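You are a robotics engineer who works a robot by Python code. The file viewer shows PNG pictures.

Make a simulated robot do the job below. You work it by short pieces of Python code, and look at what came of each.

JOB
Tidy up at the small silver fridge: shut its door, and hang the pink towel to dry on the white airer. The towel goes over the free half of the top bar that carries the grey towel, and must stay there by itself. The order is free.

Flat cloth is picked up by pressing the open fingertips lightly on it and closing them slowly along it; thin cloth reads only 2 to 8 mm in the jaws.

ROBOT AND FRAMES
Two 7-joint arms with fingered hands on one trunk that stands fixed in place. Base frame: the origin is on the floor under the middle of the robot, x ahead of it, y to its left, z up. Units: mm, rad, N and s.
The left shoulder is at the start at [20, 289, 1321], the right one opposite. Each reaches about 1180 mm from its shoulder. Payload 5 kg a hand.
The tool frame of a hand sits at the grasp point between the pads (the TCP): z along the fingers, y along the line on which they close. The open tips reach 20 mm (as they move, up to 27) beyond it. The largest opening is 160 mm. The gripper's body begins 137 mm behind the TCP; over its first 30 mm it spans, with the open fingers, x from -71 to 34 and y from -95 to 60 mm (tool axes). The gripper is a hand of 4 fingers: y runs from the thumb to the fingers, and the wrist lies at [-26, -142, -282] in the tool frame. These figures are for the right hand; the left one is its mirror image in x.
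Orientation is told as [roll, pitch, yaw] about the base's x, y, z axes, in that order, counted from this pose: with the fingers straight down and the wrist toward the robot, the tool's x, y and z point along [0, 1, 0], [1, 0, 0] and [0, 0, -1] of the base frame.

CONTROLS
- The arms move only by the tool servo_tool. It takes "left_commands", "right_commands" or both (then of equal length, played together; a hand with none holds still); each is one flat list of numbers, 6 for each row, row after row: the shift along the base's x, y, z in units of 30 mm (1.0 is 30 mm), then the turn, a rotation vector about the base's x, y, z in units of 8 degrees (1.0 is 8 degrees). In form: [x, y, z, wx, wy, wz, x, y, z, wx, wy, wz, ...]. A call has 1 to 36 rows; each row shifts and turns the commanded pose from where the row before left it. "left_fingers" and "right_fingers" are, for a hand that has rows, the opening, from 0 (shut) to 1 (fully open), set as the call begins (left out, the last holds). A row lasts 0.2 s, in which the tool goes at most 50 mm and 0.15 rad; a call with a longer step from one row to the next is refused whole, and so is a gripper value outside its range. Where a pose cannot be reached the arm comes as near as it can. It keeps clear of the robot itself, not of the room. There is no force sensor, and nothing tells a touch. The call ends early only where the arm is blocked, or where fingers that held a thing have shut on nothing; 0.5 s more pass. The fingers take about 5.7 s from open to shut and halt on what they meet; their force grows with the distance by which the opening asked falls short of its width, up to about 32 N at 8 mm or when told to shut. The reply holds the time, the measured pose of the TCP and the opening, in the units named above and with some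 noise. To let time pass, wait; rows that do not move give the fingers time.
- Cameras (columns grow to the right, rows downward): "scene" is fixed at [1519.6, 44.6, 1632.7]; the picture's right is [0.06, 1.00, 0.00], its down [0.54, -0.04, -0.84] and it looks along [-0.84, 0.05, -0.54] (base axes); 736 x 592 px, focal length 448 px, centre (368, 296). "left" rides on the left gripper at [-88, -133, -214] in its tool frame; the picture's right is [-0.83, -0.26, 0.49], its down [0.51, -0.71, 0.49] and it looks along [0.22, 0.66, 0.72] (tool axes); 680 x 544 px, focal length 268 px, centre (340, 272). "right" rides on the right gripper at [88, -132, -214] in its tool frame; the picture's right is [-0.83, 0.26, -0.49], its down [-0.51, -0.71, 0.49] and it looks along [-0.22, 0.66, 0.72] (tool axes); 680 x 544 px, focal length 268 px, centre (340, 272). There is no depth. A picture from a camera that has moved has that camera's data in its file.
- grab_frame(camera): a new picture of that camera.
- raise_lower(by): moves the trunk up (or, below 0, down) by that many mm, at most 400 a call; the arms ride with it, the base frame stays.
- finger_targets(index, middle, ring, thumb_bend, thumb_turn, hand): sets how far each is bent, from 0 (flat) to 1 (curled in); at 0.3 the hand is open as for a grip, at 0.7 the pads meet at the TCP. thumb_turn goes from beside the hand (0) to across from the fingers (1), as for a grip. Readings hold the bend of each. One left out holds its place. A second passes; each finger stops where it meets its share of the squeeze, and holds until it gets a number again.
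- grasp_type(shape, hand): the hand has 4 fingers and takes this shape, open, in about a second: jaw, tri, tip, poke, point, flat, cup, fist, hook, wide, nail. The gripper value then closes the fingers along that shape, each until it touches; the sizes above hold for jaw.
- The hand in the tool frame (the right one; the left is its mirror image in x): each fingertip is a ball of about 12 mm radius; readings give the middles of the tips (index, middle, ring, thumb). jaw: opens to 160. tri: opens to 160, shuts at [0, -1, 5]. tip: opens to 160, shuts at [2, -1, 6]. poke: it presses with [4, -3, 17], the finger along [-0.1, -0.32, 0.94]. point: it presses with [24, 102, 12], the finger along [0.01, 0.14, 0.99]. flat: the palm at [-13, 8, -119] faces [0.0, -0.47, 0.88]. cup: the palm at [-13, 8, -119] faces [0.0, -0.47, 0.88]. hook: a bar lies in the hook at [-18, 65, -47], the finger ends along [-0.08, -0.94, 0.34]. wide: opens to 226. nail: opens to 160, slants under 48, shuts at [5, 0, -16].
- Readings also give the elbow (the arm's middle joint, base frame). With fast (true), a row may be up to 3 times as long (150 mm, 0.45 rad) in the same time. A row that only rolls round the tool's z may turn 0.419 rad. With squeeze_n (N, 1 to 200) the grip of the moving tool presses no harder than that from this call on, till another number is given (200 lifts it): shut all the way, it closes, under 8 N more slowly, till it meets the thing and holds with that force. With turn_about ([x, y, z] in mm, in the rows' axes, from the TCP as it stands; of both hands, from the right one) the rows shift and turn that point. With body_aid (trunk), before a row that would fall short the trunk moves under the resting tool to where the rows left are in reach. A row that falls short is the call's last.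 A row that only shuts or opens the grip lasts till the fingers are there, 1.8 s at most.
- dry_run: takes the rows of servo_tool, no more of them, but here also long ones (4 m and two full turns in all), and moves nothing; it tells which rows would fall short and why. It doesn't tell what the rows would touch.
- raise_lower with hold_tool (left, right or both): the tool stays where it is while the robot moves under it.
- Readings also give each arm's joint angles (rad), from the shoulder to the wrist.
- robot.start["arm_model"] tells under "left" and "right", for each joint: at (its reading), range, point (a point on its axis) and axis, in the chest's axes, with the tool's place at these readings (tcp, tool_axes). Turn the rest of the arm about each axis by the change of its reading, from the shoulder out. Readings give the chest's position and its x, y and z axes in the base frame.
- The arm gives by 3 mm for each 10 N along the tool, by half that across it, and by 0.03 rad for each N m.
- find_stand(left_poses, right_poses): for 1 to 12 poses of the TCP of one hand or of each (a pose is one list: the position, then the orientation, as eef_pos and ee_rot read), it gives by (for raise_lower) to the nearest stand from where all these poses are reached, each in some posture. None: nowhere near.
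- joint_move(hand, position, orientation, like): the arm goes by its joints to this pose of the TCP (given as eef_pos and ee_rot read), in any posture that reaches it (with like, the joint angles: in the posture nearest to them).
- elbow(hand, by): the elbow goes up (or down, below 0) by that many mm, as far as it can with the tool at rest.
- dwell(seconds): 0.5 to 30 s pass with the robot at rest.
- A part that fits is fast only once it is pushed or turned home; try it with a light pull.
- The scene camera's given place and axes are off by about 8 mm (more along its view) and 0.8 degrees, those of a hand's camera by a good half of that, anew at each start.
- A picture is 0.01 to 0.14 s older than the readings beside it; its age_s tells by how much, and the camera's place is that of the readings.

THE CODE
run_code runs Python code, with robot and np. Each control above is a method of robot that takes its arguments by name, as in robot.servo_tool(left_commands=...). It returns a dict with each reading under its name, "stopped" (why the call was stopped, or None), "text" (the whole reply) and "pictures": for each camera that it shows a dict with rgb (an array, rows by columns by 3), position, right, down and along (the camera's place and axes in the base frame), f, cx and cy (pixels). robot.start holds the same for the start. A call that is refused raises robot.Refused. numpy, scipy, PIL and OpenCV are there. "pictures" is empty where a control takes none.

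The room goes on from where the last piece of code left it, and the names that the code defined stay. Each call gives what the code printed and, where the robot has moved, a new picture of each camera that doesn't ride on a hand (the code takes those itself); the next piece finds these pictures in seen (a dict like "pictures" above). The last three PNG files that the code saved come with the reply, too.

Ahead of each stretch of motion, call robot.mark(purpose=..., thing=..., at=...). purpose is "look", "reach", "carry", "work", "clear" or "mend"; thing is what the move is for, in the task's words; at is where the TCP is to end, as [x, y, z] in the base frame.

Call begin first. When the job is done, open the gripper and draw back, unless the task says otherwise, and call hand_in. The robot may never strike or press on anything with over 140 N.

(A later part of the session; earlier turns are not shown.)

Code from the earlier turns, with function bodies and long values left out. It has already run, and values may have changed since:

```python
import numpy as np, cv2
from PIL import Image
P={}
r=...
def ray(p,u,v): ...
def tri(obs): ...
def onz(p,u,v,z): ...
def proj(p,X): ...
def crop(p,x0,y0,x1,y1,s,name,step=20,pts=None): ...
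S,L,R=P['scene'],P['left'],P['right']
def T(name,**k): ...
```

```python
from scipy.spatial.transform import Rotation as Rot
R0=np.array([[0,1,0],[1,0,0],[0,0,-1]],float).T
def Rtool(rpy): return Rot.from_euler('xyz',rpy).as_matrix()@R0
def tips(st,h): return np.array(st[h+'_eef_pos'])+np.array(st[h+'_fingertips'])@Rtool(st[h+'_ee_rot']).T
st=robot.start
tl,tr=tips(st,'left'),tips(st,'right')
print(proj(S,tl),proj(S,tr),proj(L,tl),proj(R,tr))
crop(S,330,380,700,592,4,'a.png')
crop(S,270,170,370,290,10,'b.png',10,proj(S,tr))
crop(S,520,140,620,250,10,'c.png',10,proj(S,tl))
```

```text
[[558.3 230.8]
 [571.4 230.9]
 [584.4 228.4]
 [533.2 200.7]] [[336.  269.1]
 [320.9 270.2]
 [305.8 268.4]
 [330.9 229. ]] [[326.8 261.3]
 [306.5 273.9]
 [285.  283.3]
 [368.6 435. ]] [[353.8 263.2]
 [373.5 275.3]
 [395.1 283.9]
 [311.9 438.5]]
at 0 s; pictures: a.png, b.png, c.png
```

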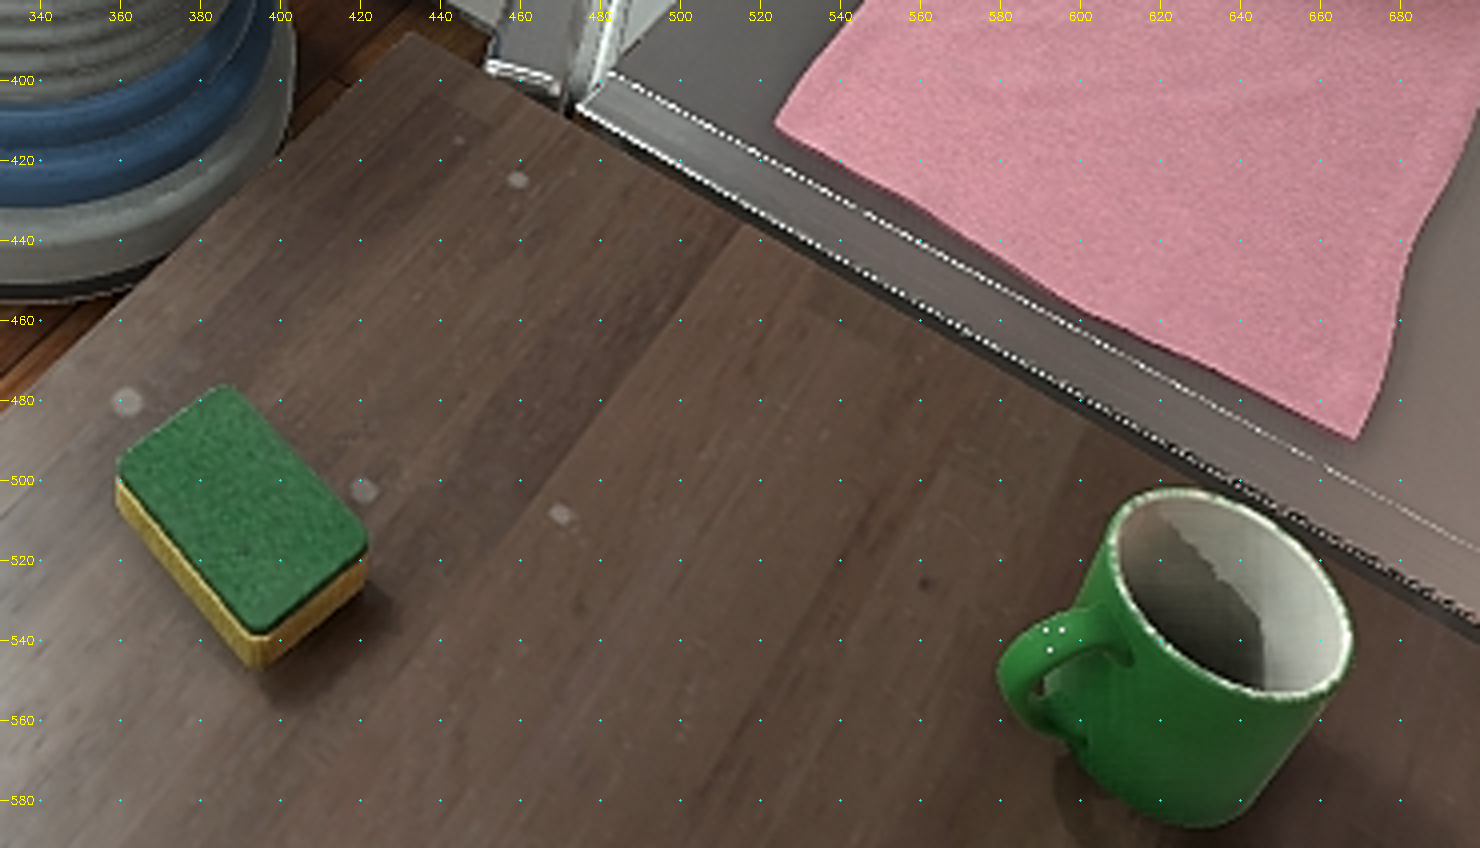

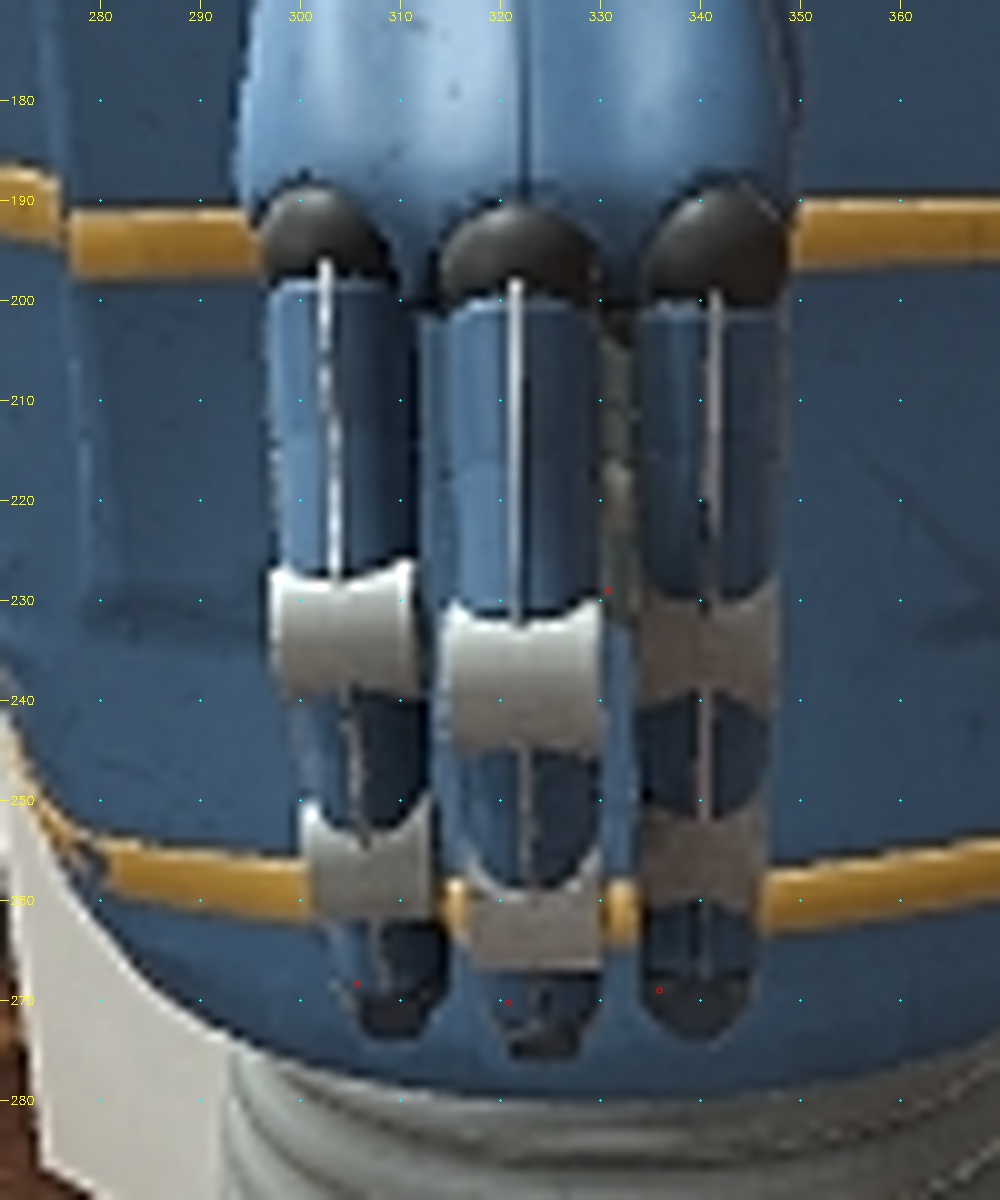

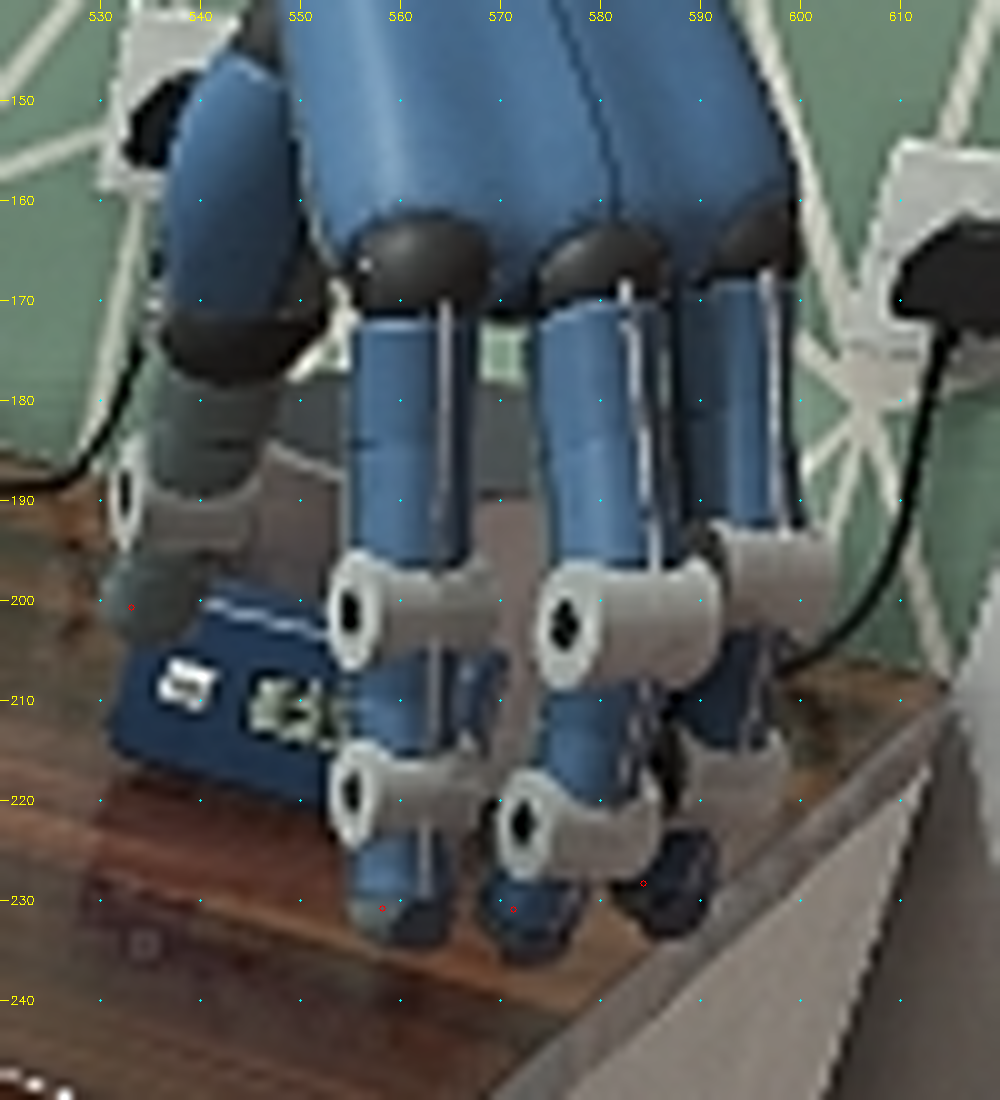

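```python
from scipy.optimize import least_squares
pts={
'sp1':dict(s=(459.5,425),l=(455.7,184.3),r=(210.5,224.8)),
'sp2':dict(s=(470,508.5),l=(430,148.5),r=(258.6,188.2)),
'sp3':dict(s=(421,502.7),l=(460,133.2),r=(284.2,209.2)),
'sp4':dict(s=(361.7,480.5),l=(506.7,116.3),r=(310.5,241)),
'sp5':dict(l=(418.3,118.3),r=(298,167.8)),
'sp6':dict(l=(437,106.3),r=(315.6,180.6)),
'sp7':dict(l=(344.6,190.4),r=(173.5,113)),
'sp8':dict(s=(444.7,415),l=(471.7,184),r=(214.3,239)),
'sp9':dict(s=(561,525.7),l=(381.7,171),r=(215.7,148.3)),
'spc':dict(s=(432,388),l=(498.3,200),r=(194,270)),
'tA':dict(s=(523.6,410.7),l=(413,253),r=(102.7,217.7)),
'tB':dict(s=(668.7,489.8),r=(86.7,114.7)),
'fh':dict(s=(474,407),l=(458,239.3),r=(147,256.5)),
'fl':dict(s=(565,309),l=(372,482.5)),
'handle':dict(s=(472,297.5),l=(571,535)),
'lb1':dict(s=(204,480),r=(309,528.5)),
'lb2':dict(s=(116,543),r=(369.5,476.5)),
'lb3':dict(l=(535.5,266),r=(252.5,349.5)),
'lb4':dict(l=(549,209.3),r=(311,330.5)),
'ft1':dict(l=(532.5,287),r=(238.5,359)),
'ft2':dict(s=(120,573),r=(356.5,471.5)),
'tb1':dict(s=(50,340.5),r=(551,524)),
'tb2':dict(s=(293.5,472.5),l=(555,66.3)),
'tb3':dict(s=(214,537),l=(565,30.3)),
}
cams={'s':S,'l':L,'r':R}
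def adj(p,x):
    q=dict(p);M=Rot.from_rotvec(x[3:6]).as_matrix()
    q['position']=p['position']+x[:3]
    for k in ['right','down','along']: q[k]=M@p[k]
    return q
names=list(pts)
X0=np.array([tri([(cams[c],*uv) for c,uv in pts[n].items()])[0] for n in names])
known=[(tr[0],(339.6,268)),(tr[1],(324.3,269.6)),(tr[2],(309,267.7)),(tl[0],(560,229.7)),(tl[1],(572.8,231)),(tl[2],(586.6,228.2)),(tl[3],(535,200))]
def res(x):
    C={c:adj(cams[c],x[6*i:6*i+6]) for i,c in enumerate('slr')}
    X=x[18:].reshape(-1,3);D=dict(zip(names,X));r=[]
    for n in names:
        for c,uv in pts[n].items(): r+=list((proj(C[c],D[n])-uv)/(0.4 if n.startswith('sp') else 0.8))
    for Xk,uv in known: r+=list((proj(C['s'],Xk)-uv)/1.5)
    for i,(a,b) in enumerate([(6,0.5),(3,0.3),(3,0.3)]):
        r+=list(x[6*i:6*i+3]/a)+list(x[6*i+3:6*i+6]/np.radians(b))
    for g in ['sp','lb','tb']:
        z=np.array([D[n][2] for n in names if n.startswith(g)]);r+=list((z-z.mean())/1.0)
    r+=[(D['fh'][2]-D['fl'][2])/1,(D['tA'][2]-D['tB'][2])/2,(D['ft1'][2]-8)/5,(D['ft2'][2]-8)/5]
    return np.array(r)
sol=least_squares(res,np.r_[np.zeros(18),X0.ravel()],loss='soft_l1',x_scale='jac')
x=sol.x
print(np.sqrt(np.mean(res(x)**2)))
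for i in range(3): print(x[6*i:6*i+3],np.round(np.degrees(x[6*i+3:6*i+6]),2).tolist())
D=dict(zip(names,x[18:].reshape(-1,3)))
cov=np.linalg.inv(sol.jac.T@sol.jac);sd=np.sqrt(np.diag(cov))[18:].reshape(-1,3)
for n,s_ in zip(names,sd): print(n,D[n],s_)
Sc,Lc,Rc=[adj(cams[c],x[6*i:6*i+6]) for i,c in enumerate('slr')]
xcal=x[:18].copy()
zt=(D['tA'][2]+D['tB'][2])/2; zf=D['fh'][2]; zb=D['tb1'][2]
for n,uv in dict(A=(523.6,410.7),B=(668.7,489.8),C=(715,374),Dd=(594,325.5)).items(): print('towel',n,onz(Sc,*uv,zt))
for n,uv in dict(far=(114,314),greyedge=(189,381),greyend=(273,455),near=(293.5,472.5)).items(): print('bar',n,onz(Sc,*uv,zb))
for n,uv in dict(outer_free=(487,287),inner_free=(501.5,289.5),outer_h=(451.5,397),inner_h=(470,402)).items(): print('door',n,onz(Sc,*uv,zf))
for n,uv in dict(outer_h=(484.5,243.5),inner_h=(464,246.5),outer=(536,543),inner=(497,543)).items(): print('doorL',n,onz(Lc,*uv,zf))
print('fridge back',onz(Rc,109,91,zf),'counter back',onz(Rc,139,68,D['sp1'][2]),onz(Rc,311,114,D['sp1'][2]))
```

```text
0.5064867214461768
[ 3.2 -4.6  3.4] [0.13, -0.19, 0.2]
[ 2.8  4.9 -0.5] [0.1, -0.26, 0.53]
[-0.9  0.7 -2. ] [-0.05, 0.5, -0.21]
sp1 [905.8 268.5 910.3] [2.6 1.9 2.4]
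sp2 [1087.3  244.4  910.2] [2.8 2.3 2.6]
sp3 [1071.4  161.6  909.9] [2.9 2.2 2.6]
sp4 [1022.    61.   910.1] [3.  2.1 2.5]
sp5 [1261.1  197.8  910.3] [4.4 2.9 2.7]
sp6 [1256.9  133.1  910.2] [4.5 2.9 2.7]
sp7 [1154.2  519.6  910.3] [3.6 3.  2.7]
sp8 [878.  243.3 910.6] [2.6 1.8 2.4]
sp9 [1126.7  388.2  910.7] [2.8 2.6 2.7]
spc [794.6 232.4 909.6] [2.7 1.8 2.5]
tA [828.3 440.8 857. ] [2.9 2.2 3.1]
tB [1041.5  648.8  857.6] [3.1 3.3 3.3]
fh [802.4 333.9 848.1] [2.9 2.  2.9]
fl [419.2 722.1 848. ] [3.8 3.3 3. ]
handle [290.1 465.8 815.4] [4.  2.7 4.9]
lb1 [ 463.  -502.1  157. ] [6.1 5.3 7.2]
lb2 [ 685.8 -731.   157.2] [6.4 6.2 7.2]
lb3 [968.6  -4.2 157.1] [5.9 4.  7.2]
lb4 [1192.  -231.7  157.1] [7.4 5.1 7.2]
ft1 [949.1  19.8   8.5] [6.4 4.3 4.9]
ft2 [ 705.2 -753.7    7.7] [6.6 5.8 4.7]
tb1 [ 632.4 -671.3  954.4] [4.7 4.6 3. ]
tb2 [1028.4  -60.4  953.9] [3.8 3.3 2.9]
tb3 [1135.5 -170.2  953.5] [3.7 2.7 3. ]
towel A [828.3 441.9 857.3]
towel B [1040.9  649.7  857.3]
towel C [737.2 967.7 857.3]
towel Dd [520.7 761.1 857.3]
bar far [ 523.4 -565.1  954.4]
bar greyedge [ 789.3 -300.6  954.4]
bar greyend [991.5 -97.6 954.4]
bar near [1030.   -57.9  954.4]
door outer_free [279.5 516.2 848.1]
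door inner_free [297.7 559.7 848.1]
door outer_h [767.4 289.  848.1]
door inner_h [785.9 329.3 848.1]
doorL outer_h [754.5 295.5 848.1]
doorL inner_h [774.6 333.9 848.1]
doorL outer [296.5 510.9 848.1]
doorL inner [306.1 559.3 848.1]
fridge back [1162.5  695.7  848.1] counter back [1231.9  665.6  910.3] [1600.2  281.3  910.3]
at 0 s; pictures: none, as the robot has not moved
```

```python
AM=robot.start['arm_model']
def fk(h,q,chest=None,axes=None):
    m=AM[h];Rm=np.eye(3);t=np.zeros(3);J=[]
    for i in range(7):
        a=np.array(m['axis'][i]);a/=np.linalg.norm(a);p=np.array(m['point'][i])
        J.append(Rm@p+t)
        Ri=Rot.from_rotvec(a*(q[i]-m['at'][i])).as_matrix()
        t=t+Rm@(p-Ri@p);Rm=Rm@Ri
    c=np.array(st['chest position'] if chest is None else chest);A=np.array(st['chest axes'] if axes is None else axes).T
    return c+A@(Rm@np.array(m['tcp'])+t),A@Rm@np.array(m['tool_axes']).T,[c+A@j for j in J]
def ik(h,p,Rt,q0,chest=None):
    rg=np.array(AM[h]['range'])
    def f(q):
        a,b,_=fk(h,q,chest);return np.r_[a-p,300*Rot.from_matrix(b@Rt.T).as_rotvec(),1.0*(q-q0)]
    s=least_squares(f,np.clip(q0,rg[:,0]+.02,rg[:,1]-.02),bounds=(rg[:,0]+.01,rg[:,1]-.01))
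    return s.x,np.linalg.norm(s.fun[:6])
for h in ['left','right']:
    a,b,J=fk(h,st[h+'_joint angles']);print(a,np.round(b,3).tolist(),J[3],J[5])
ang=np.radians(44.7);U=np.array([np.cos(ang),np.sin(ang),0]);V=np.array([-np.sin(ang),np.cos(ang),0]);Z=np.array([0,0,1.])
def ori(yaw,pitch=0,roll=0):
    # pitch>0: fingers swing forward; roll>0: fingers swing to the hand's left
    return Rot.from_euler('xyz',np.radians([roll,-pitch,yaw])).as_matrix()@R0
def rpy(Rt): return Rot.from_matrix(Rt@R0.T).as_euler('xyz')
CD=np.array([629,864.4,0])
tests={'pick0':(CD-75*V+875*Z,ori(-45,0,0)),'pick6':(CD-75*V+875*Z,ori(-40,0,6)),'pick10':(CD-75*V+875*Z,ori(-45,0,10)),'pick135':(CD-75*V+875*Z,ori(130,0,-4)),
'door0':(np.array([400,380,790.]),ori(60,35)),'door1':(np.array([470,520,790.]),ori(45,35)),
'over':(np.array([700,-477,1380.]),ori(-45,45)),'over30':(np.array([700,-477,1380.]),ori(-45,30)),'in':(np.array([690,-467,1100.]),ori(-45,40)),'rel':(np.array([605,-382,930.]),ori(-45,40))}
for n,(p,Rt) in tests.items():
    q,e=ik('left',p,Rt,np.array(st['left_joint angles']))
    fs=robot.find_stand(left_poses=[list(map(float,p))+list(map(float,rpy(Rt)))])
    print(n,p,np.round(q,2).tolist(),round(e,1),'elbow',fk('left',q)[2][3],'wrist',fk('left',q)[2][5],fs['text'])
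```

```text
[ 507.3  550.  1213.4] [[0.0, 1.0, 0.006], [1.0, -0.0, 0.001], [0.001, 0.006, -1.0]] [ 208.3  271.3 1728.4] [ 363.2  576.2 1494.5]
[ 655.7   20.2 1213.5] [[0.002, 1.0, 0.007], [1.0, -0.002, 0.002], [0.002, 0.007, -1.0]] [ 311.2 -328.9 1660.4] [ 511.3   -6.4 1494.4]
pick0 [681.8 811.1 875. ] [1.38, 0.77, -0.64, 0.16, -1.7, 1.41, 1.33] 11.5 elbow [ 315.9  616.6 1237.8] wrist [ 588.9  918.1 1159.5] by: None
pick6 [681.8 811.1 875. ] [1.65, 0.67, -0.62, 0.64, -1.79, 1.22, 1.08] 0.0 elbow [ 359.8  582.9 1321. ] wrist [ 570.6  900.2 1158.2] by: None
pick10 [681.8 811.1 875. ] [1.69, 0.66, -0.61, 0.71, -1.8, 1.2, 0.93] 0.0 elbow [ 361.6  580.5 1333.5] wrist [ 564.8  895.5 1157.3] by: -100.0
pick135 [681.8 811.1 875. ] [1.72, 0.44, -0.2, 0.71, -0.55, -1.16, 2.09] 0.0 elbow [ 422.6  485.9 1347.9] wrist [ 737.9  672.4 1154.5] by: -100.0
door0 [400. 380. 790.] [1.6, -0.36, 0.15, 2.18, 1.34, 1.5, 0.55] 0.0 elbow [ 437.7  128.9 1301.5] wrist [238.  152.1 939.3] by: 0.0
door1 [470. 520. 790.] [1.53, -0.22, -0.28, 2.2, 0.78, 1.48, 0.69] 0.0 elbow [ 456.2  200.  1272.2] wrist [254.5 341.8 939.3] by: 0.0
over [ 700. -477. 1380.] [2.4, -0.39, 0.91, 1.24, 0.49, 0.37, -0.81] 0.1 elbow [ 307.4   94.6 1604.9] wrist [ 506.5 -246.1 1478.7] by: 200.0
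over30 [ 700. -477. 1380.] [2.29, -0.39, 1.09, 0.96, -1.4, -0.42, 0.9] 0.1 elbow [ 332.9   91.4 1573.9] wrist [ 531.7 -271.4 1552.9] by: 300.0
in [ 690. -467. 1100.] [1.93, -0.39, 0.91, 1.3, 0.16, 0.65, -0.84] 0.1 elbow [ 404.7   94.7 1443.2] wrist [ 503.3 -243.  1224.5] by: 0.0
rel [ 605. -382.  930.] [1.78, -0.39, 0.7, 1.57, -0.09, 1.01, -0.6] 0.0 elbow [ 421.5   99.4 1379. ] wrist [ 418.3 -158.1 1054.5] by: 0.0
at 0 s; pictures: scene
```

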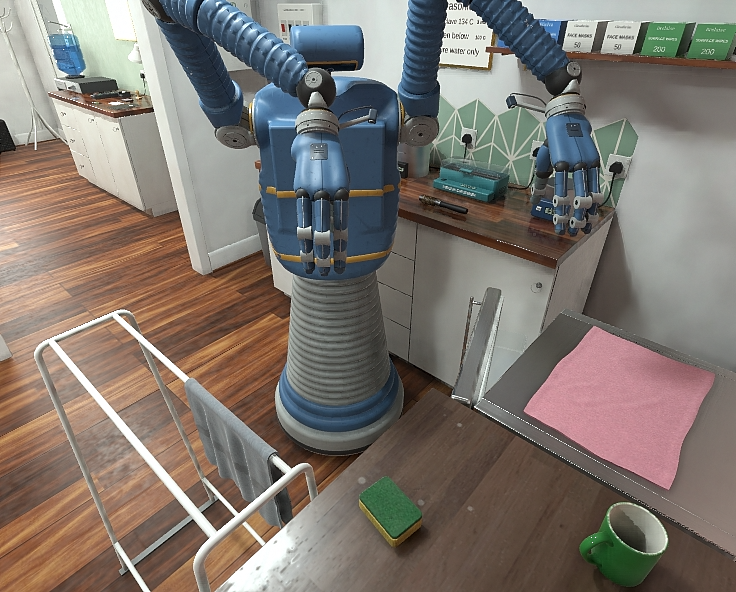

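```python
def rows_from(poses):
    out=[]
    for (p0,Ra),(p1,Rb) in zip(poses[:-1],poses[1:]):
        out+=list((np.array(p1)-p0)/30)+list(np.degrees(Rot.from_matrix(Rb@Ra.T).as_rotvec())/8)
    return [float(a) for a in out]
def pose(s,h): return np.array(s[h+'_eef_pos'],float),Rtool(s[h+'_ee_rot'])
A3=lambda *a:np.array(a,float)
pl,pr=pose(st,'left'),pose(st,'right')
park=(A3(260,-680,1200),ori(-45,0))
def dry(l,r=None):
    k={}
    if l: k['left_commands']=rows_from(l)
    if r:
        if l: r=r+[r[-1]]*(len(l)-len(r))
        k['right_commands']=rows_from(r)
    try:
        o=robot.dry_run(**k);print(o['text']);return o
    except robot.Refused as e: print('refused',e)
for pk in [ori(-40,0,6),ori(-45,0,10),ori(-30,0,8)]:
    seq=[pl,(A3(380,350,1000),ori(50,25)),tests['door0'],tests['door1'],(A3(440,490,950),ori(35,25)),(CD-75*V+960*Z,pk),(CD-75*V+872*Z,pk),(A3(720,650,1300),ori(-40,20)),(A3(760,100,1380),ori(-45,40)),tests['over'],tests['in'],tests['rel']]
    o=dry(seq,[pr,park])
print(o.keys())
```

```text
left hand would fall short: row 1, 2, 3, 4, 5 (row 1: joint 4 at its end (1 is at the shoulder); short by 222.0 mm and 0.681 rad; another posture of the arm reaches the last pose; with body_aid the robot looks for a place from which the rows are in reach)
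right hand would fall short: row 1, 2 (row 1: joint 1, 4 at its end (1 is at the shoulder); short by 378.0 mm and 0.367 rad; another posture of the arm reaches the last pose; with body_aid the robot looks for a place from which the rows are in reach)
left fingertips at the last pose, as now bent (base frame): [[646.0, -443.0, 987.0], [668.0, -423.0, 987.0], [687.0, -400.0, 992.0], [554.0, -334.0, 870.0]]
right fingertips at the last pose, as now bent (base frame): [[332.0, -737.0, 1197.0], [311.0, -759.0, 1196.0], [292.0, -780.0, 1202.0], [194.0, -615.0, 1199.0]]
left hand would fall short: row 1, 2, 3, 4, 5 (row 1: joint 4 at its end (1 is at the shoulder); short by 222.0 mm and 0.681 rad; another posture of the arm reaches the last pose; with body_aid the robot looks for a place from which the rows are in reach)
right hand would fall short: row 1, 2 (row 1: joint 1, 4 at its end (1 is at the shoulder); short by 378.0 mm and 0.367 rad; another posture of the arm reaches the last pose; with body_aid the robot looks for a place from which the rows are in reach)
left fingertips at the last pose, as now bent (base frame): [[646.0, -443.0, 987.0], [668.0, -423.0, 987.0], [687.0, -400.0, 992.0], [554.0, -334.0, 870.0]]
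right fingertips at the last pose, as now bent (base frame): [[332.0, -737.0, 1197.0], [311.0, -759.0, 1196.0], [292.0, -780.0, 1202.0], [194.0, -615.0, 1199.0]]
left hand would fall short: row 1, 2, 3, 4, 5 (row 1: joint 4 at its end (1 is at the shoulder); short by 222.0 mm and 0.681 rad; another posture of the arm reaches the last pose; with body_aid the robot looks for a place from which the rows are in reach)
right hand would fall short: row 1, 2 (row 1: joint 1, 4 at its end (1 is at the shoulder); short by 378.0 mm and 0.367 rad; another posture of the arm reaches the last pose; with body_aid the robot looks for a place from which the rows are in reach)
left fingertips at the last pose, as now bent (base frame): [[646.0, -443.0, 987.0], [668.0, -423.0, 987.0], [687.0, -400.0, 992.0], [554.0, -334.0, 870.0]]
right fingertips at the last pose, as now bent (base frame): [[332.0, -737.0, 1197.0], [311.0, -759.0, 1196.0], [292.0, -780.0, 1202.0], [194.0, -615.0, 1199.0]]
dict_keys(['stopped', 'text', 'left hand would fall short', 'right hand would fall short', 'left fingertips at the last pose, as now bent (base frame)', 'right fingertips at the last pose, as now bent (base frame)', 'pictures'])
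at 0 s; pictures: scene
```

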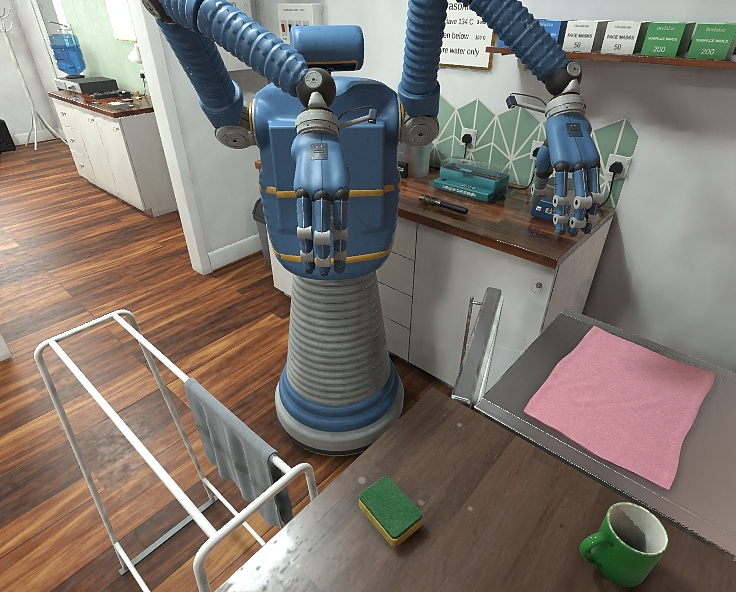

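```python
from scipy.interpolate import CubicSpline, PchipInterpolator
from scipy.spatial.transform import RotationSpline
def path(way,step=35,rstep=0.10,ease=True,n=None):
    ps=np.array([w[0] for w in way],float);Rs=Rot.from_matrix([w[1] for w in way])
    d=[max(np.linalg.norm(ps[i+1]-ps[i])/step,(Rs[i+1]*Rs[i].inv()).magnitude()/rstep,1e-3) for i in range(len(way)-1)]
    t=np.r_[0,np.cumsum(d)]
    if n is None: n=int(np.ceil(t[-1]))+(3 if ease else 0)
    w=np.ones(n)
    if ease and n>=6: w[:3]=[.25,.55,.85];w[-3:]=[.8,.5,.2]
    s=np.r_[0,np.cumsum(w)]/w.sum()*t[-1];s=np.clip(s,0,t[-1])
    pp=PchipInterpolator(t,ps)(s)
    e=np.unwrap(np.array([rpy(w_[1]) for w_ in way]),axis=0);ee=PchipInterpolator(t,e)(s)
    return [(pp[i],Rtool(ee[i])) for i in range(n+1)]
# door geometry
H=A3(790,322,0)
def door_pt(r,deg_open):
    a=np.radians(134.6+deg_open);d=A3(np.cos(a),np.sin(a),0);n=A3(np.sin(a),-np.cos(a),0)
    return d,n
oL=[onz(Lc,484.5,243.5,848),onz(Lc,536,543,848),onz(Sc,487,287,848),onz(Sc,451.5,397,848),onz(Rc,154,284,848),onz(Rc,0,351,848)]
d,n=door_pt(0,20.3)
print([(round(float((p-H)@d),1),round(float((p-H)@n),1)) for p in oL],'handle',(D['handle']-H)@d,(D['handle']-H)@n)
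iL=[onz(Lc,464,246.5,848),onz(Lc,497,543,848),onz(Sc,501.5,289.5,848),onz(Rc,137,268,848),onz(Rc,0,322,848)]
print([(round(float((p-H)@d),1),round(float((p-H)@n),1)) for p in iL])
w=[pr,(A3(500,220,950),ori(42,30)),(A3(440,340,790),ori(62,45))]
seq=path(w,step=45,rstep=.13)+[(A3(470,440,790),ori(55,45)),(A3(510,510,790),ori(48,45)),(A3(420,300,760),ori(50,35)),(A3(370,0,690),ori(40,15)),(A3(250,-380,620),ori(10,0))]
print(len(seq));o=dry(None,seq)
q=np.array(st['right_joint angles'])
for p,Rt in seq:
    q,e=ik('right',p,Rt,q);J=fk('right',q)[2];print(p,np.round(q,2).tolist(),round(e,1),J[3],J[5])
```

```text
[(20.9, -39.0), (527.0, -38.3), (544.7, -40.7), (6.6, -39.5), (13.9, -44.4), (221.5, -43.8)] handle 513.6530033381651 -81.84312472654733
[(19.0, 4.2), (538.9, 9.6), (546.7, 6.4), (20.1, 0.5), (205.5, -1.6)]
22
every row is in reach
right fingertips at the last pose, as now bent (base frame): [[338.0, -354.0, 617.0], [344.0, -383.0, 616.0], [350.0, -412.0, 622.0], [158.0, -397.0, 619.0]]
[ 661.6   21.1 1207. ] [2.46, 0.15, 0.88, 1.77, 1.72, 0.89, -1.65] 0.0 [ 317.1 -326.1 1655.6] [ 518.8   -5.  1488.8]
[ 655.7   26.9 1199.7] [2.47, 0.14, 0.88, 1.81, 1.68, 0.87, -1.62] 0.0 [ 315.7 -323.  1657.2] [ 508.9   -2.8 1479.1]
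[ 643.    39.6 1183.5] [2.47, 0.12, 0.87, 1.87, 1.58, 0.82, -1.53] 0.0 [ 314.1 -315.9 1659.3] [ 487.7    1.5 1457.3]
[ 623.9   59.5 1158.3] [2.46, 0.1, 0.87, 1.96, 1.38, 0.78, -1.37] 0.0 [ 318.7 -306.6 1655.9] [ 457.3    6.6 1422.7]
[ 602.4   83.  1128.2] [2.41, 0.09, 0.89, 2.05, 1.13, 0.81, -1.19] 0.0 [ 336.2 -300.3 1639.6] [ 425.1   10.7 1380.8]
[ 581.9  106.7 1097.7] [2.33, 0.07, 0.92, 2.12, 0.9, 0.88, -1.05] 0.0 [ 360.5 -293.3 1613.7] [ 397.    13.5 1337.7]
[ 562.5  130.5 1066.8] [2.23, 0.05, 0.92, 2.16, 0.69, 0.96, -0.96] 0.0 [ 385.8 -282.4 1581.3] [ 373.2   15.4 1293.6]
[ 544.1  154.5 1035.6] [2.14, 0.02, 0.91, 2.19, 0.49, 1.04, -0.89] 0.0 [ 408.9 -267.7 1544.2] [ 353.6   17.1 1248.5]
[ 526.9  178.7 1004.1] [2.04, -0.02, 0.88, 2.19, 0.31, 1.11, -0.85] 0.0 [ 428.1 -250.8 1503.9] [ 338.2   18.9 1202.5]
[510.7 203.  972.3] [1.94, -0.06, 0.83, 2.16, 0.14, 1.17, -0.82] 0.0 [ 442.6 -233.2 1461.6] [ 326.8   21.3 1155.9]
[495.5 227.4 940.3] [1.85, -0.11, 0.78, 2.12, -0.02, 1.21, -0.8] 0.0 [ 451.9 -216.  1418.6] [ 319.2   24.7 1108.5]
[481.4 252.1 907.7] [1.75, -0.15, 0.73, 2.05, -0.18, 1.23, -0.77] 0.0 [ 456.3 -199.3 1375.6] [ 315.    29.7 1060.5]
[468.3 277.  874.6] [1.66, -0.19, 0.68, 1.96, -0.32, 1.23, -0.74] 0.0 [ 455.9 -183.2 1333.1] [ 313.9   36.6 1011.9]
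[456.2 302.  841. ] [1.56, -0.23, 0.63, 1.85, -0.46, 1.22, -0.7] 0.0 [ 450.9 -167.6 1291.3] [315.5  45.5 962.9]
[447.3 322.2 813.9] [1.49, -0.26, 0.58, 1.75, -0.56, 1.21, -0.66] 0.0 [ 443.6 -155.4 1258.2] [318.5  54.  923.3]
[442.  334.9 796.8] [1.44, -0.28, 0.56, 1.68, -0.63, 1.2, -0.62] 0.0 [ 437.5 -147.8 1237.5] [321.2  60.1 898.5]
[440. 340. 790.] [1.42, -0.28, 0.55, 1.65, -0.65, 1.2, -0.61] 0.0 [ 434.7 -144.8 1229.2] [322.4  62.6 888.6]
[470. 440. 790.] [1.3, -0.39, 0.69, 1.4, -0.49, 1.09, -0.74] 0.0 [ 402.3  -96.8 1186.4] [319.4 179.  888.6]
[510. 510. 790.] [1.01, -0.39, 1.01, 1.1, -0.58, 0.9, -1.05] 0.0 [ 351.4  -89.9 1093.6] [328.8 269.3 888.6]
[420. 300. 760.] [1.15, -0.02, 0.9, 1.78, -0.48, 1.13, -1.17] 0.0 [ 418.3 -250.8 1119.4] [261.2  69.8 909.2]
[370.   0. 690.] [1.25, 0.39, 0.67, 2.16, -0.39, 1.2, -1.15] 0.0 [ 411.1 -439.2 1163.7] [ 225.6 -155.5  925.5]
[ 250. -380.  620.] [1.26, 1.05, 0.31, 2.2, -0.65, 1.11, -0.85] 0.0 [ 231.5 -669.6 1219.4] [ 114.2 -430.7  901.9]
at 0 s; pictures: scene
```

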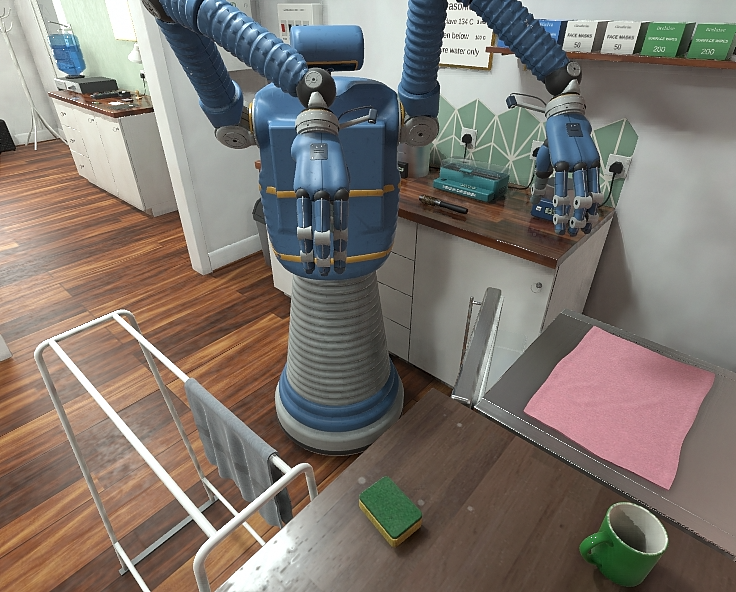

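```python
HG=A3(759,292,0)
def door_pose(deg,off=0,r=330,z=800):
    d,n=door_pt(0,deg);Rt=ori(44.6+deg+4,45)
    tip=HG+r*d+(off-12)*n+z*Z
    return tip-Rt@A3(-19,92,5.8),Rt
cmd={'left':pl,'right':pr}
def run(h,poses,**kw):
    global cur
    cur=robot.servo_tool(**{h+'_commands':rows_from(poses)},**kw)
    cmd[h]=poses[-1]
    p,Rt=pose(cur,h)
    print('stopped',cur['stopped'],'t',cur['time_s'],'pos',p,'err',p-poses[-1][0],'rot err',np.degrees(Rot.from_matrix(Rt@poses[-1][1].T).as_rotvec()),'w',cur[h+'_grip_width'],'q',cur[h+'_joint angles'],'chest',cur['chest position'])
    return cur
def snap(c,name=None,s=2):
    p=robot.grab_frame(camera=c)['pictures'][c]
    if name: Image.fromarray(p['rgb']).resize((int(p['rgb'].shape[1]*s),int(p['rgb'].shape[0]*s)),Image.LANCZOS).save(name)
    if c=='scene': return adj(p,xcal[:6])
    p0={'left':L,'right':R}[c];xc=xcal[6:12] if c=='left' else xcal[12:18]
    M=np.array([p[k] for k in ['right','down','along']]).T@np.array([p0[k] for k in ['right','down','along']])
    return adj(p,np.r_[M@xc[:3],M@xc[3:]])
pre=door_pose(20.3,-25);print(pre[0],door_pose(0)[0])
reach=path([pr,(A3(490,170,900),ori(48,30)),pre],step=44,rstep=.13)
d,n=door_pt(0,20.3)
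for p,Rt in reach[-9:]:
    t=p+np.array(st['right_fingertips'])@Rt.T;print(p,((t-HG)@n).max()+12,t[:,2].max())
degs=[20.3,18.5,16.2,13.7,11.2,8.7,6.4,4.4,2.8,1.6,0.7,0]
push=[pre,door_pose(20.3,-12)]+[door_pose(a) for a in degs]
o=dry(None,reach+push[1:])
if 'every row is in reach' in o['text']:
    robot.mark(purpose='reach',thing='fridge door',at=pre[0].tolist())
    run('right',reach)
    if not cur['stopped']:
        robot.mark(purpose='work',thing='fridge door',at=push[-1][0].tolist())
        run('right',push)
        print(cur['text'])
    Lp=snap('left','l.png');Rp=snap('right','r.png',1.5)
```

```text
[401.8 340.8 739. ] [458.8 479.2 739. ]
[498.2 159.6 914.8] -137.4925431581003 959.3909132323844
[481.8 181.  885.2] -125.95456178983781 933.7807069763635
[466.1 205.2 856.6] -112.32407080390581 908.848664172059
[450.8 232.  828.9] -96.5556620570677 884.5966282440316
[436.2 261.1 802.1] -78.92424847362636 861.0155869945155
[422.  292.  776.2] -58.520266292025696 838.0977388582364
[411.1 317.7 756.2] -40.94685281085864 820.2363480683294
[404.5 334.2 743.9] -29.651909537473273 809.2848904788411
[401.8 340.8 739. ] -25.077514077835076 804.9497474683059
every row is in reach
right fingertips at the last pose, as now bent (base frame): [[495.0, 537.0, 802.0], [519.0, 518.0, 802.0], [538.0, 496.0, 806.0], [416.0, 431.0, 673.0]]
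stopped None t 5.2 pos [402.1 340.2 739.8] err [ 0.3 -0.6  0.8] rot err [-0.1  0.1  0.1] w 159.5 q [1.272, -0.185, 0.602, 1.583, -0.887, 1.059, -0.656] chest [6.9, 3.6, 1320.2]
stopped None t 8.4 pos [457.  475.3 741.7] err [-1.8 -3.9  2.7] rot err [ 0.6 -0.6 -0.5] w 158.8 q [0.883, -0.309, 1.016, 1.185, -0.728, 0.99, -1.087] chest [6.3, 4.7, 1321.4]
time_s: 8.4
left_eef_pos: [516.2, 551.2, 1207.4]
left_ee_rot: [-0.002, 0.002, 0.002]
left_grip_width: 159.6
left_shape: jaw
left_bend: [0.3, 0.3, 0.3, 0.3, 0.97]
left_fingertips: [[-11.6, 91.3, 4.6], [19.0, 92.2, 5.3], [48.0, 92.6, -0.3], [0.3, -93.5, 3.3]]
left_joint angles: [2.752, -0.106, -0.888, 2.126, -1.801, 0.806, 1.405]
left_elbow: [212.4, 266.6, 1729.0]
right_eef_pos: [457.0, 475.3, 741.7]
right_ee_rot: [-0.002, -0.8, 0.841]
right_grip_width: 158.8
right_shape: jaw
right_bend: [0.3, 0.32, 0.31, 0.3, 0.97]
right_fingertips: [[10.2, 90.9, 6.1], [-18.2, 89.4, 6.9], [-47.9, 90.9, 1.5], [-0.2, -93.9, 2.7]]
right_joint angles: [0.883, -0.309, 1.016, 1.185, -0.728, 0.99, -1.087]
right_elbow: [332.6, -124.8, 1042.4]
right joints allow a turn about the tool's z of: [0.0, -1.396]
trunk travel left (down, up): [-323.0, 367.0]
chest position: [6.3, 4.7, 1321.4]
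chest axes: [[1.0, 0.0, -0.0048], [0.0, 1.0, -0.0036], [0.0048, 0.0036, 1.0]]
at 9 s; pictures: scene, l.png, r.png
```

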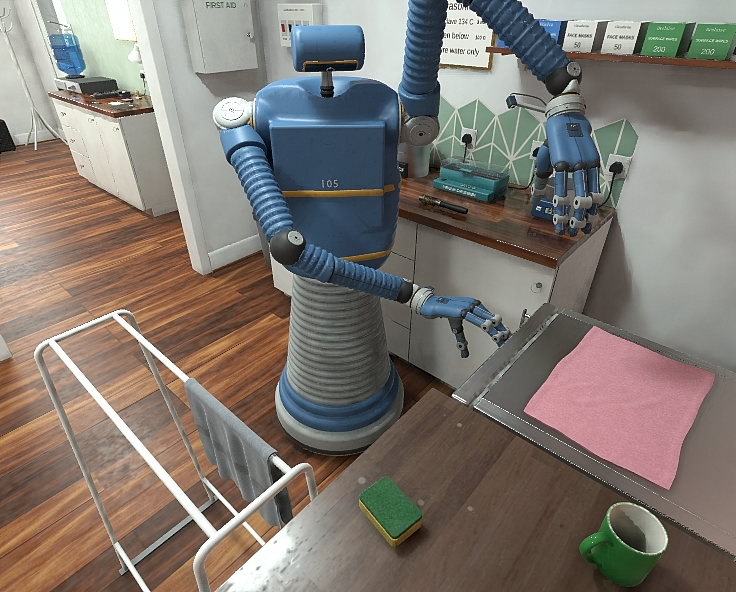

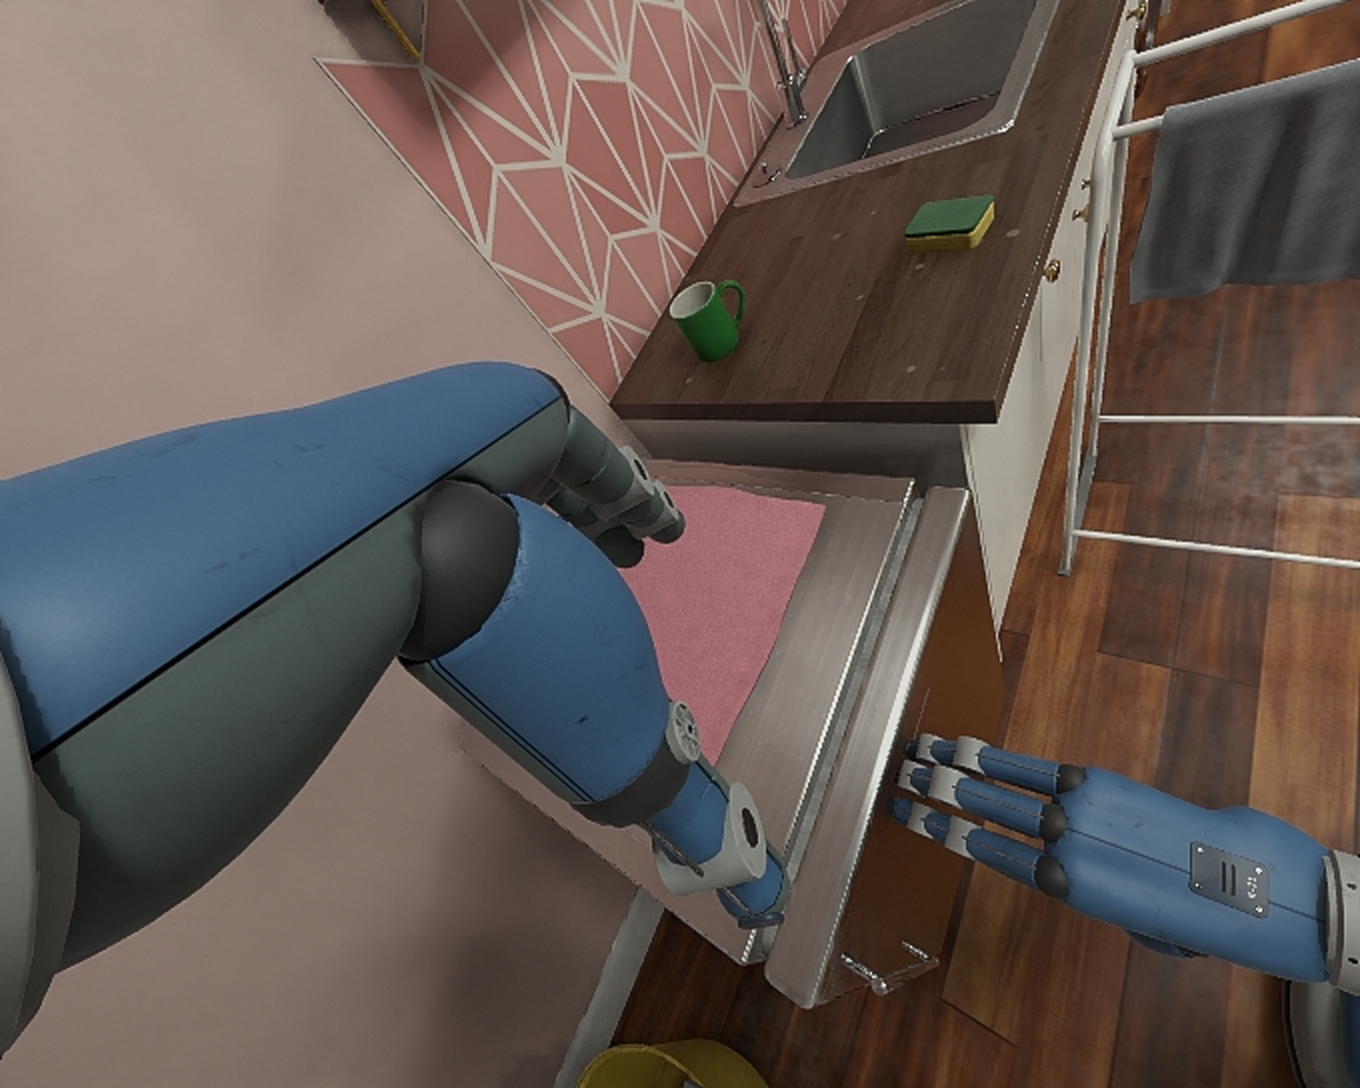

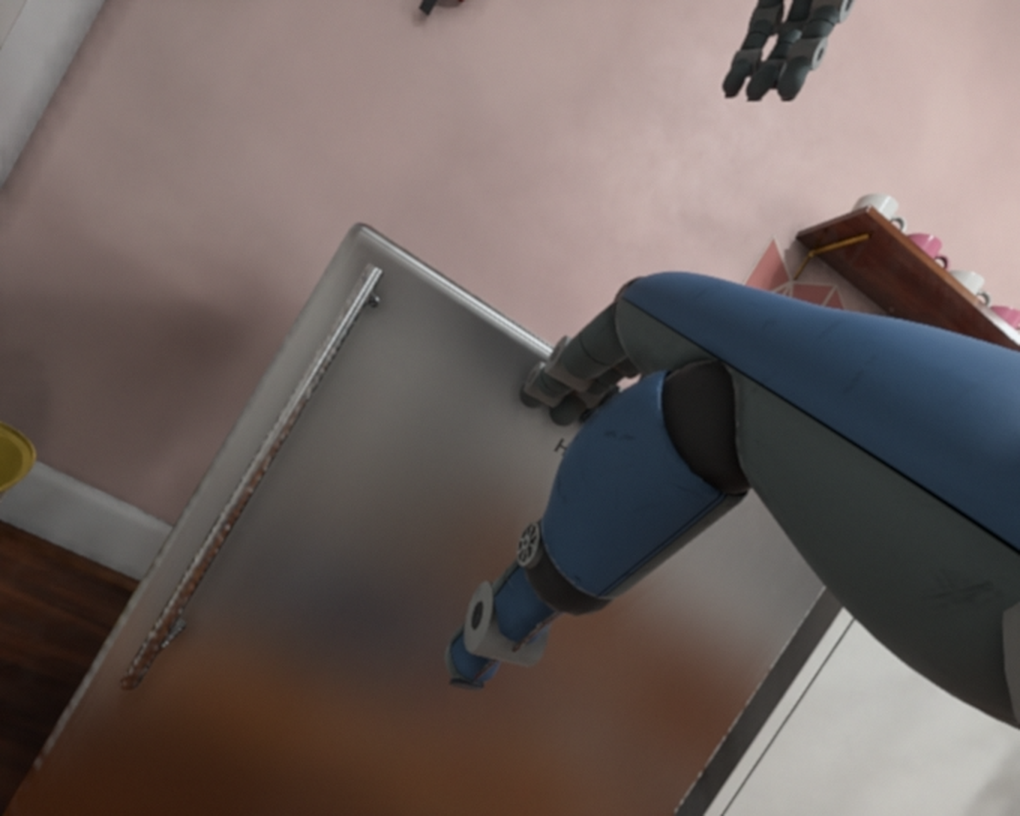

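```python
def ortho(p,z,c,half=350,s=2,name=None):
    g=(np.arange(int(2*half*s))/s-half)
    a,b=np.meshgrid(g,g)   # right = -V, up = +U
    X=np.array([c[0],c[1],z])-a[...,None]*V-b[...,None]*U
    uv=proj(p,X).astype(np.float32)-0.5
    im=cv2.remap(p['rgb'],uv[...,0],uv[...,1],cv2.INTER_CUBIC)
    for k in range(-(half//50)*50,half,50):
        for m in range(-(half//50)*50,half,50):
            cv2.circle(im,(int((k+half)*s),int((m+half)*s)),4 if k==m==0 else 1,(0,255,255),-1)
    if name: Image.fromarray(im).save(name)
    return im
ortho(Lp,848,(D['fh']+D['fl'])/2,320,2,'a.png')
Sp=snap('scene');ortho(Sp,853,(D['fh']+D['fl'])/2+200*U,320,2,'b.png')
crop(Lp,350,220,520,520,5,'c.png')
park=(A3(250,-380,640),ori(10,0))
back=[cmd['right'],(A3(410,330,730),ori(48,36)),(A3(370,0,690),ori(36,15)),park]
for pk in [ori(-42,0,6),ori(-45,0,10),ori(-35,0,6)]:
    seq=[pl,(CD-75*V+960*Z,pk),(CD-75*V+865*Z,pk),(A3(720,700,1200),ori(-40,15)),(A3(760,100,1380),ori(-45,40)),tests['over'],tests['in'],tests['rel']]
    o=dry(seq,back)
```

```text
every row is in reach
left fingertips at the last pose, as now bent (base frame): [[646.0, -443.0, 987.0], [668.0, -423.0, 987.0], [687.0, -400.0, 992.0], [554.0, -334.0, 870.0]]
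right fingertips at the last pose, as now bent (base frame): [[337.0, -354.0, 636.0], [342.0, -384.0, 636.0], [350.0, -412.0, 642.0], [158.0, -397.0, 639.0]]
every row is in reach
left fingertips at the last pose, as now bent (base frame): [[646.0, -443.0, 987.0], [668.0, -423.0, 987.0], [687.0, -400.0, 992.0], [554.0, -334.0, 870.0]]
right fingertips at the last pose, as now bent (base frame): [[337.0, -354.0, 636.0], [342.0, -384.0, 636.0], [350.0, -412.0, 642.0], [158.0, -397.0, 639.0]]
every row is in reach
left fingertips at the last pose, as now bent (base frame): [[646.0, -443.0, 987.0], [668.0, -423.0, 987.0], [687.0, -400.0, 992.0], [554.0, -334.0, 870.0]]
right fingertips at the last pose, as now bent (base frame): [[337.0, -354.0, 636.0], [342.0, -384.0, 636.0], [350.0, -412.0, 642.0], [158.0, -397.0, 639.0]]
at 9 s; pictures: scene, a.png, b.png, c.png
```

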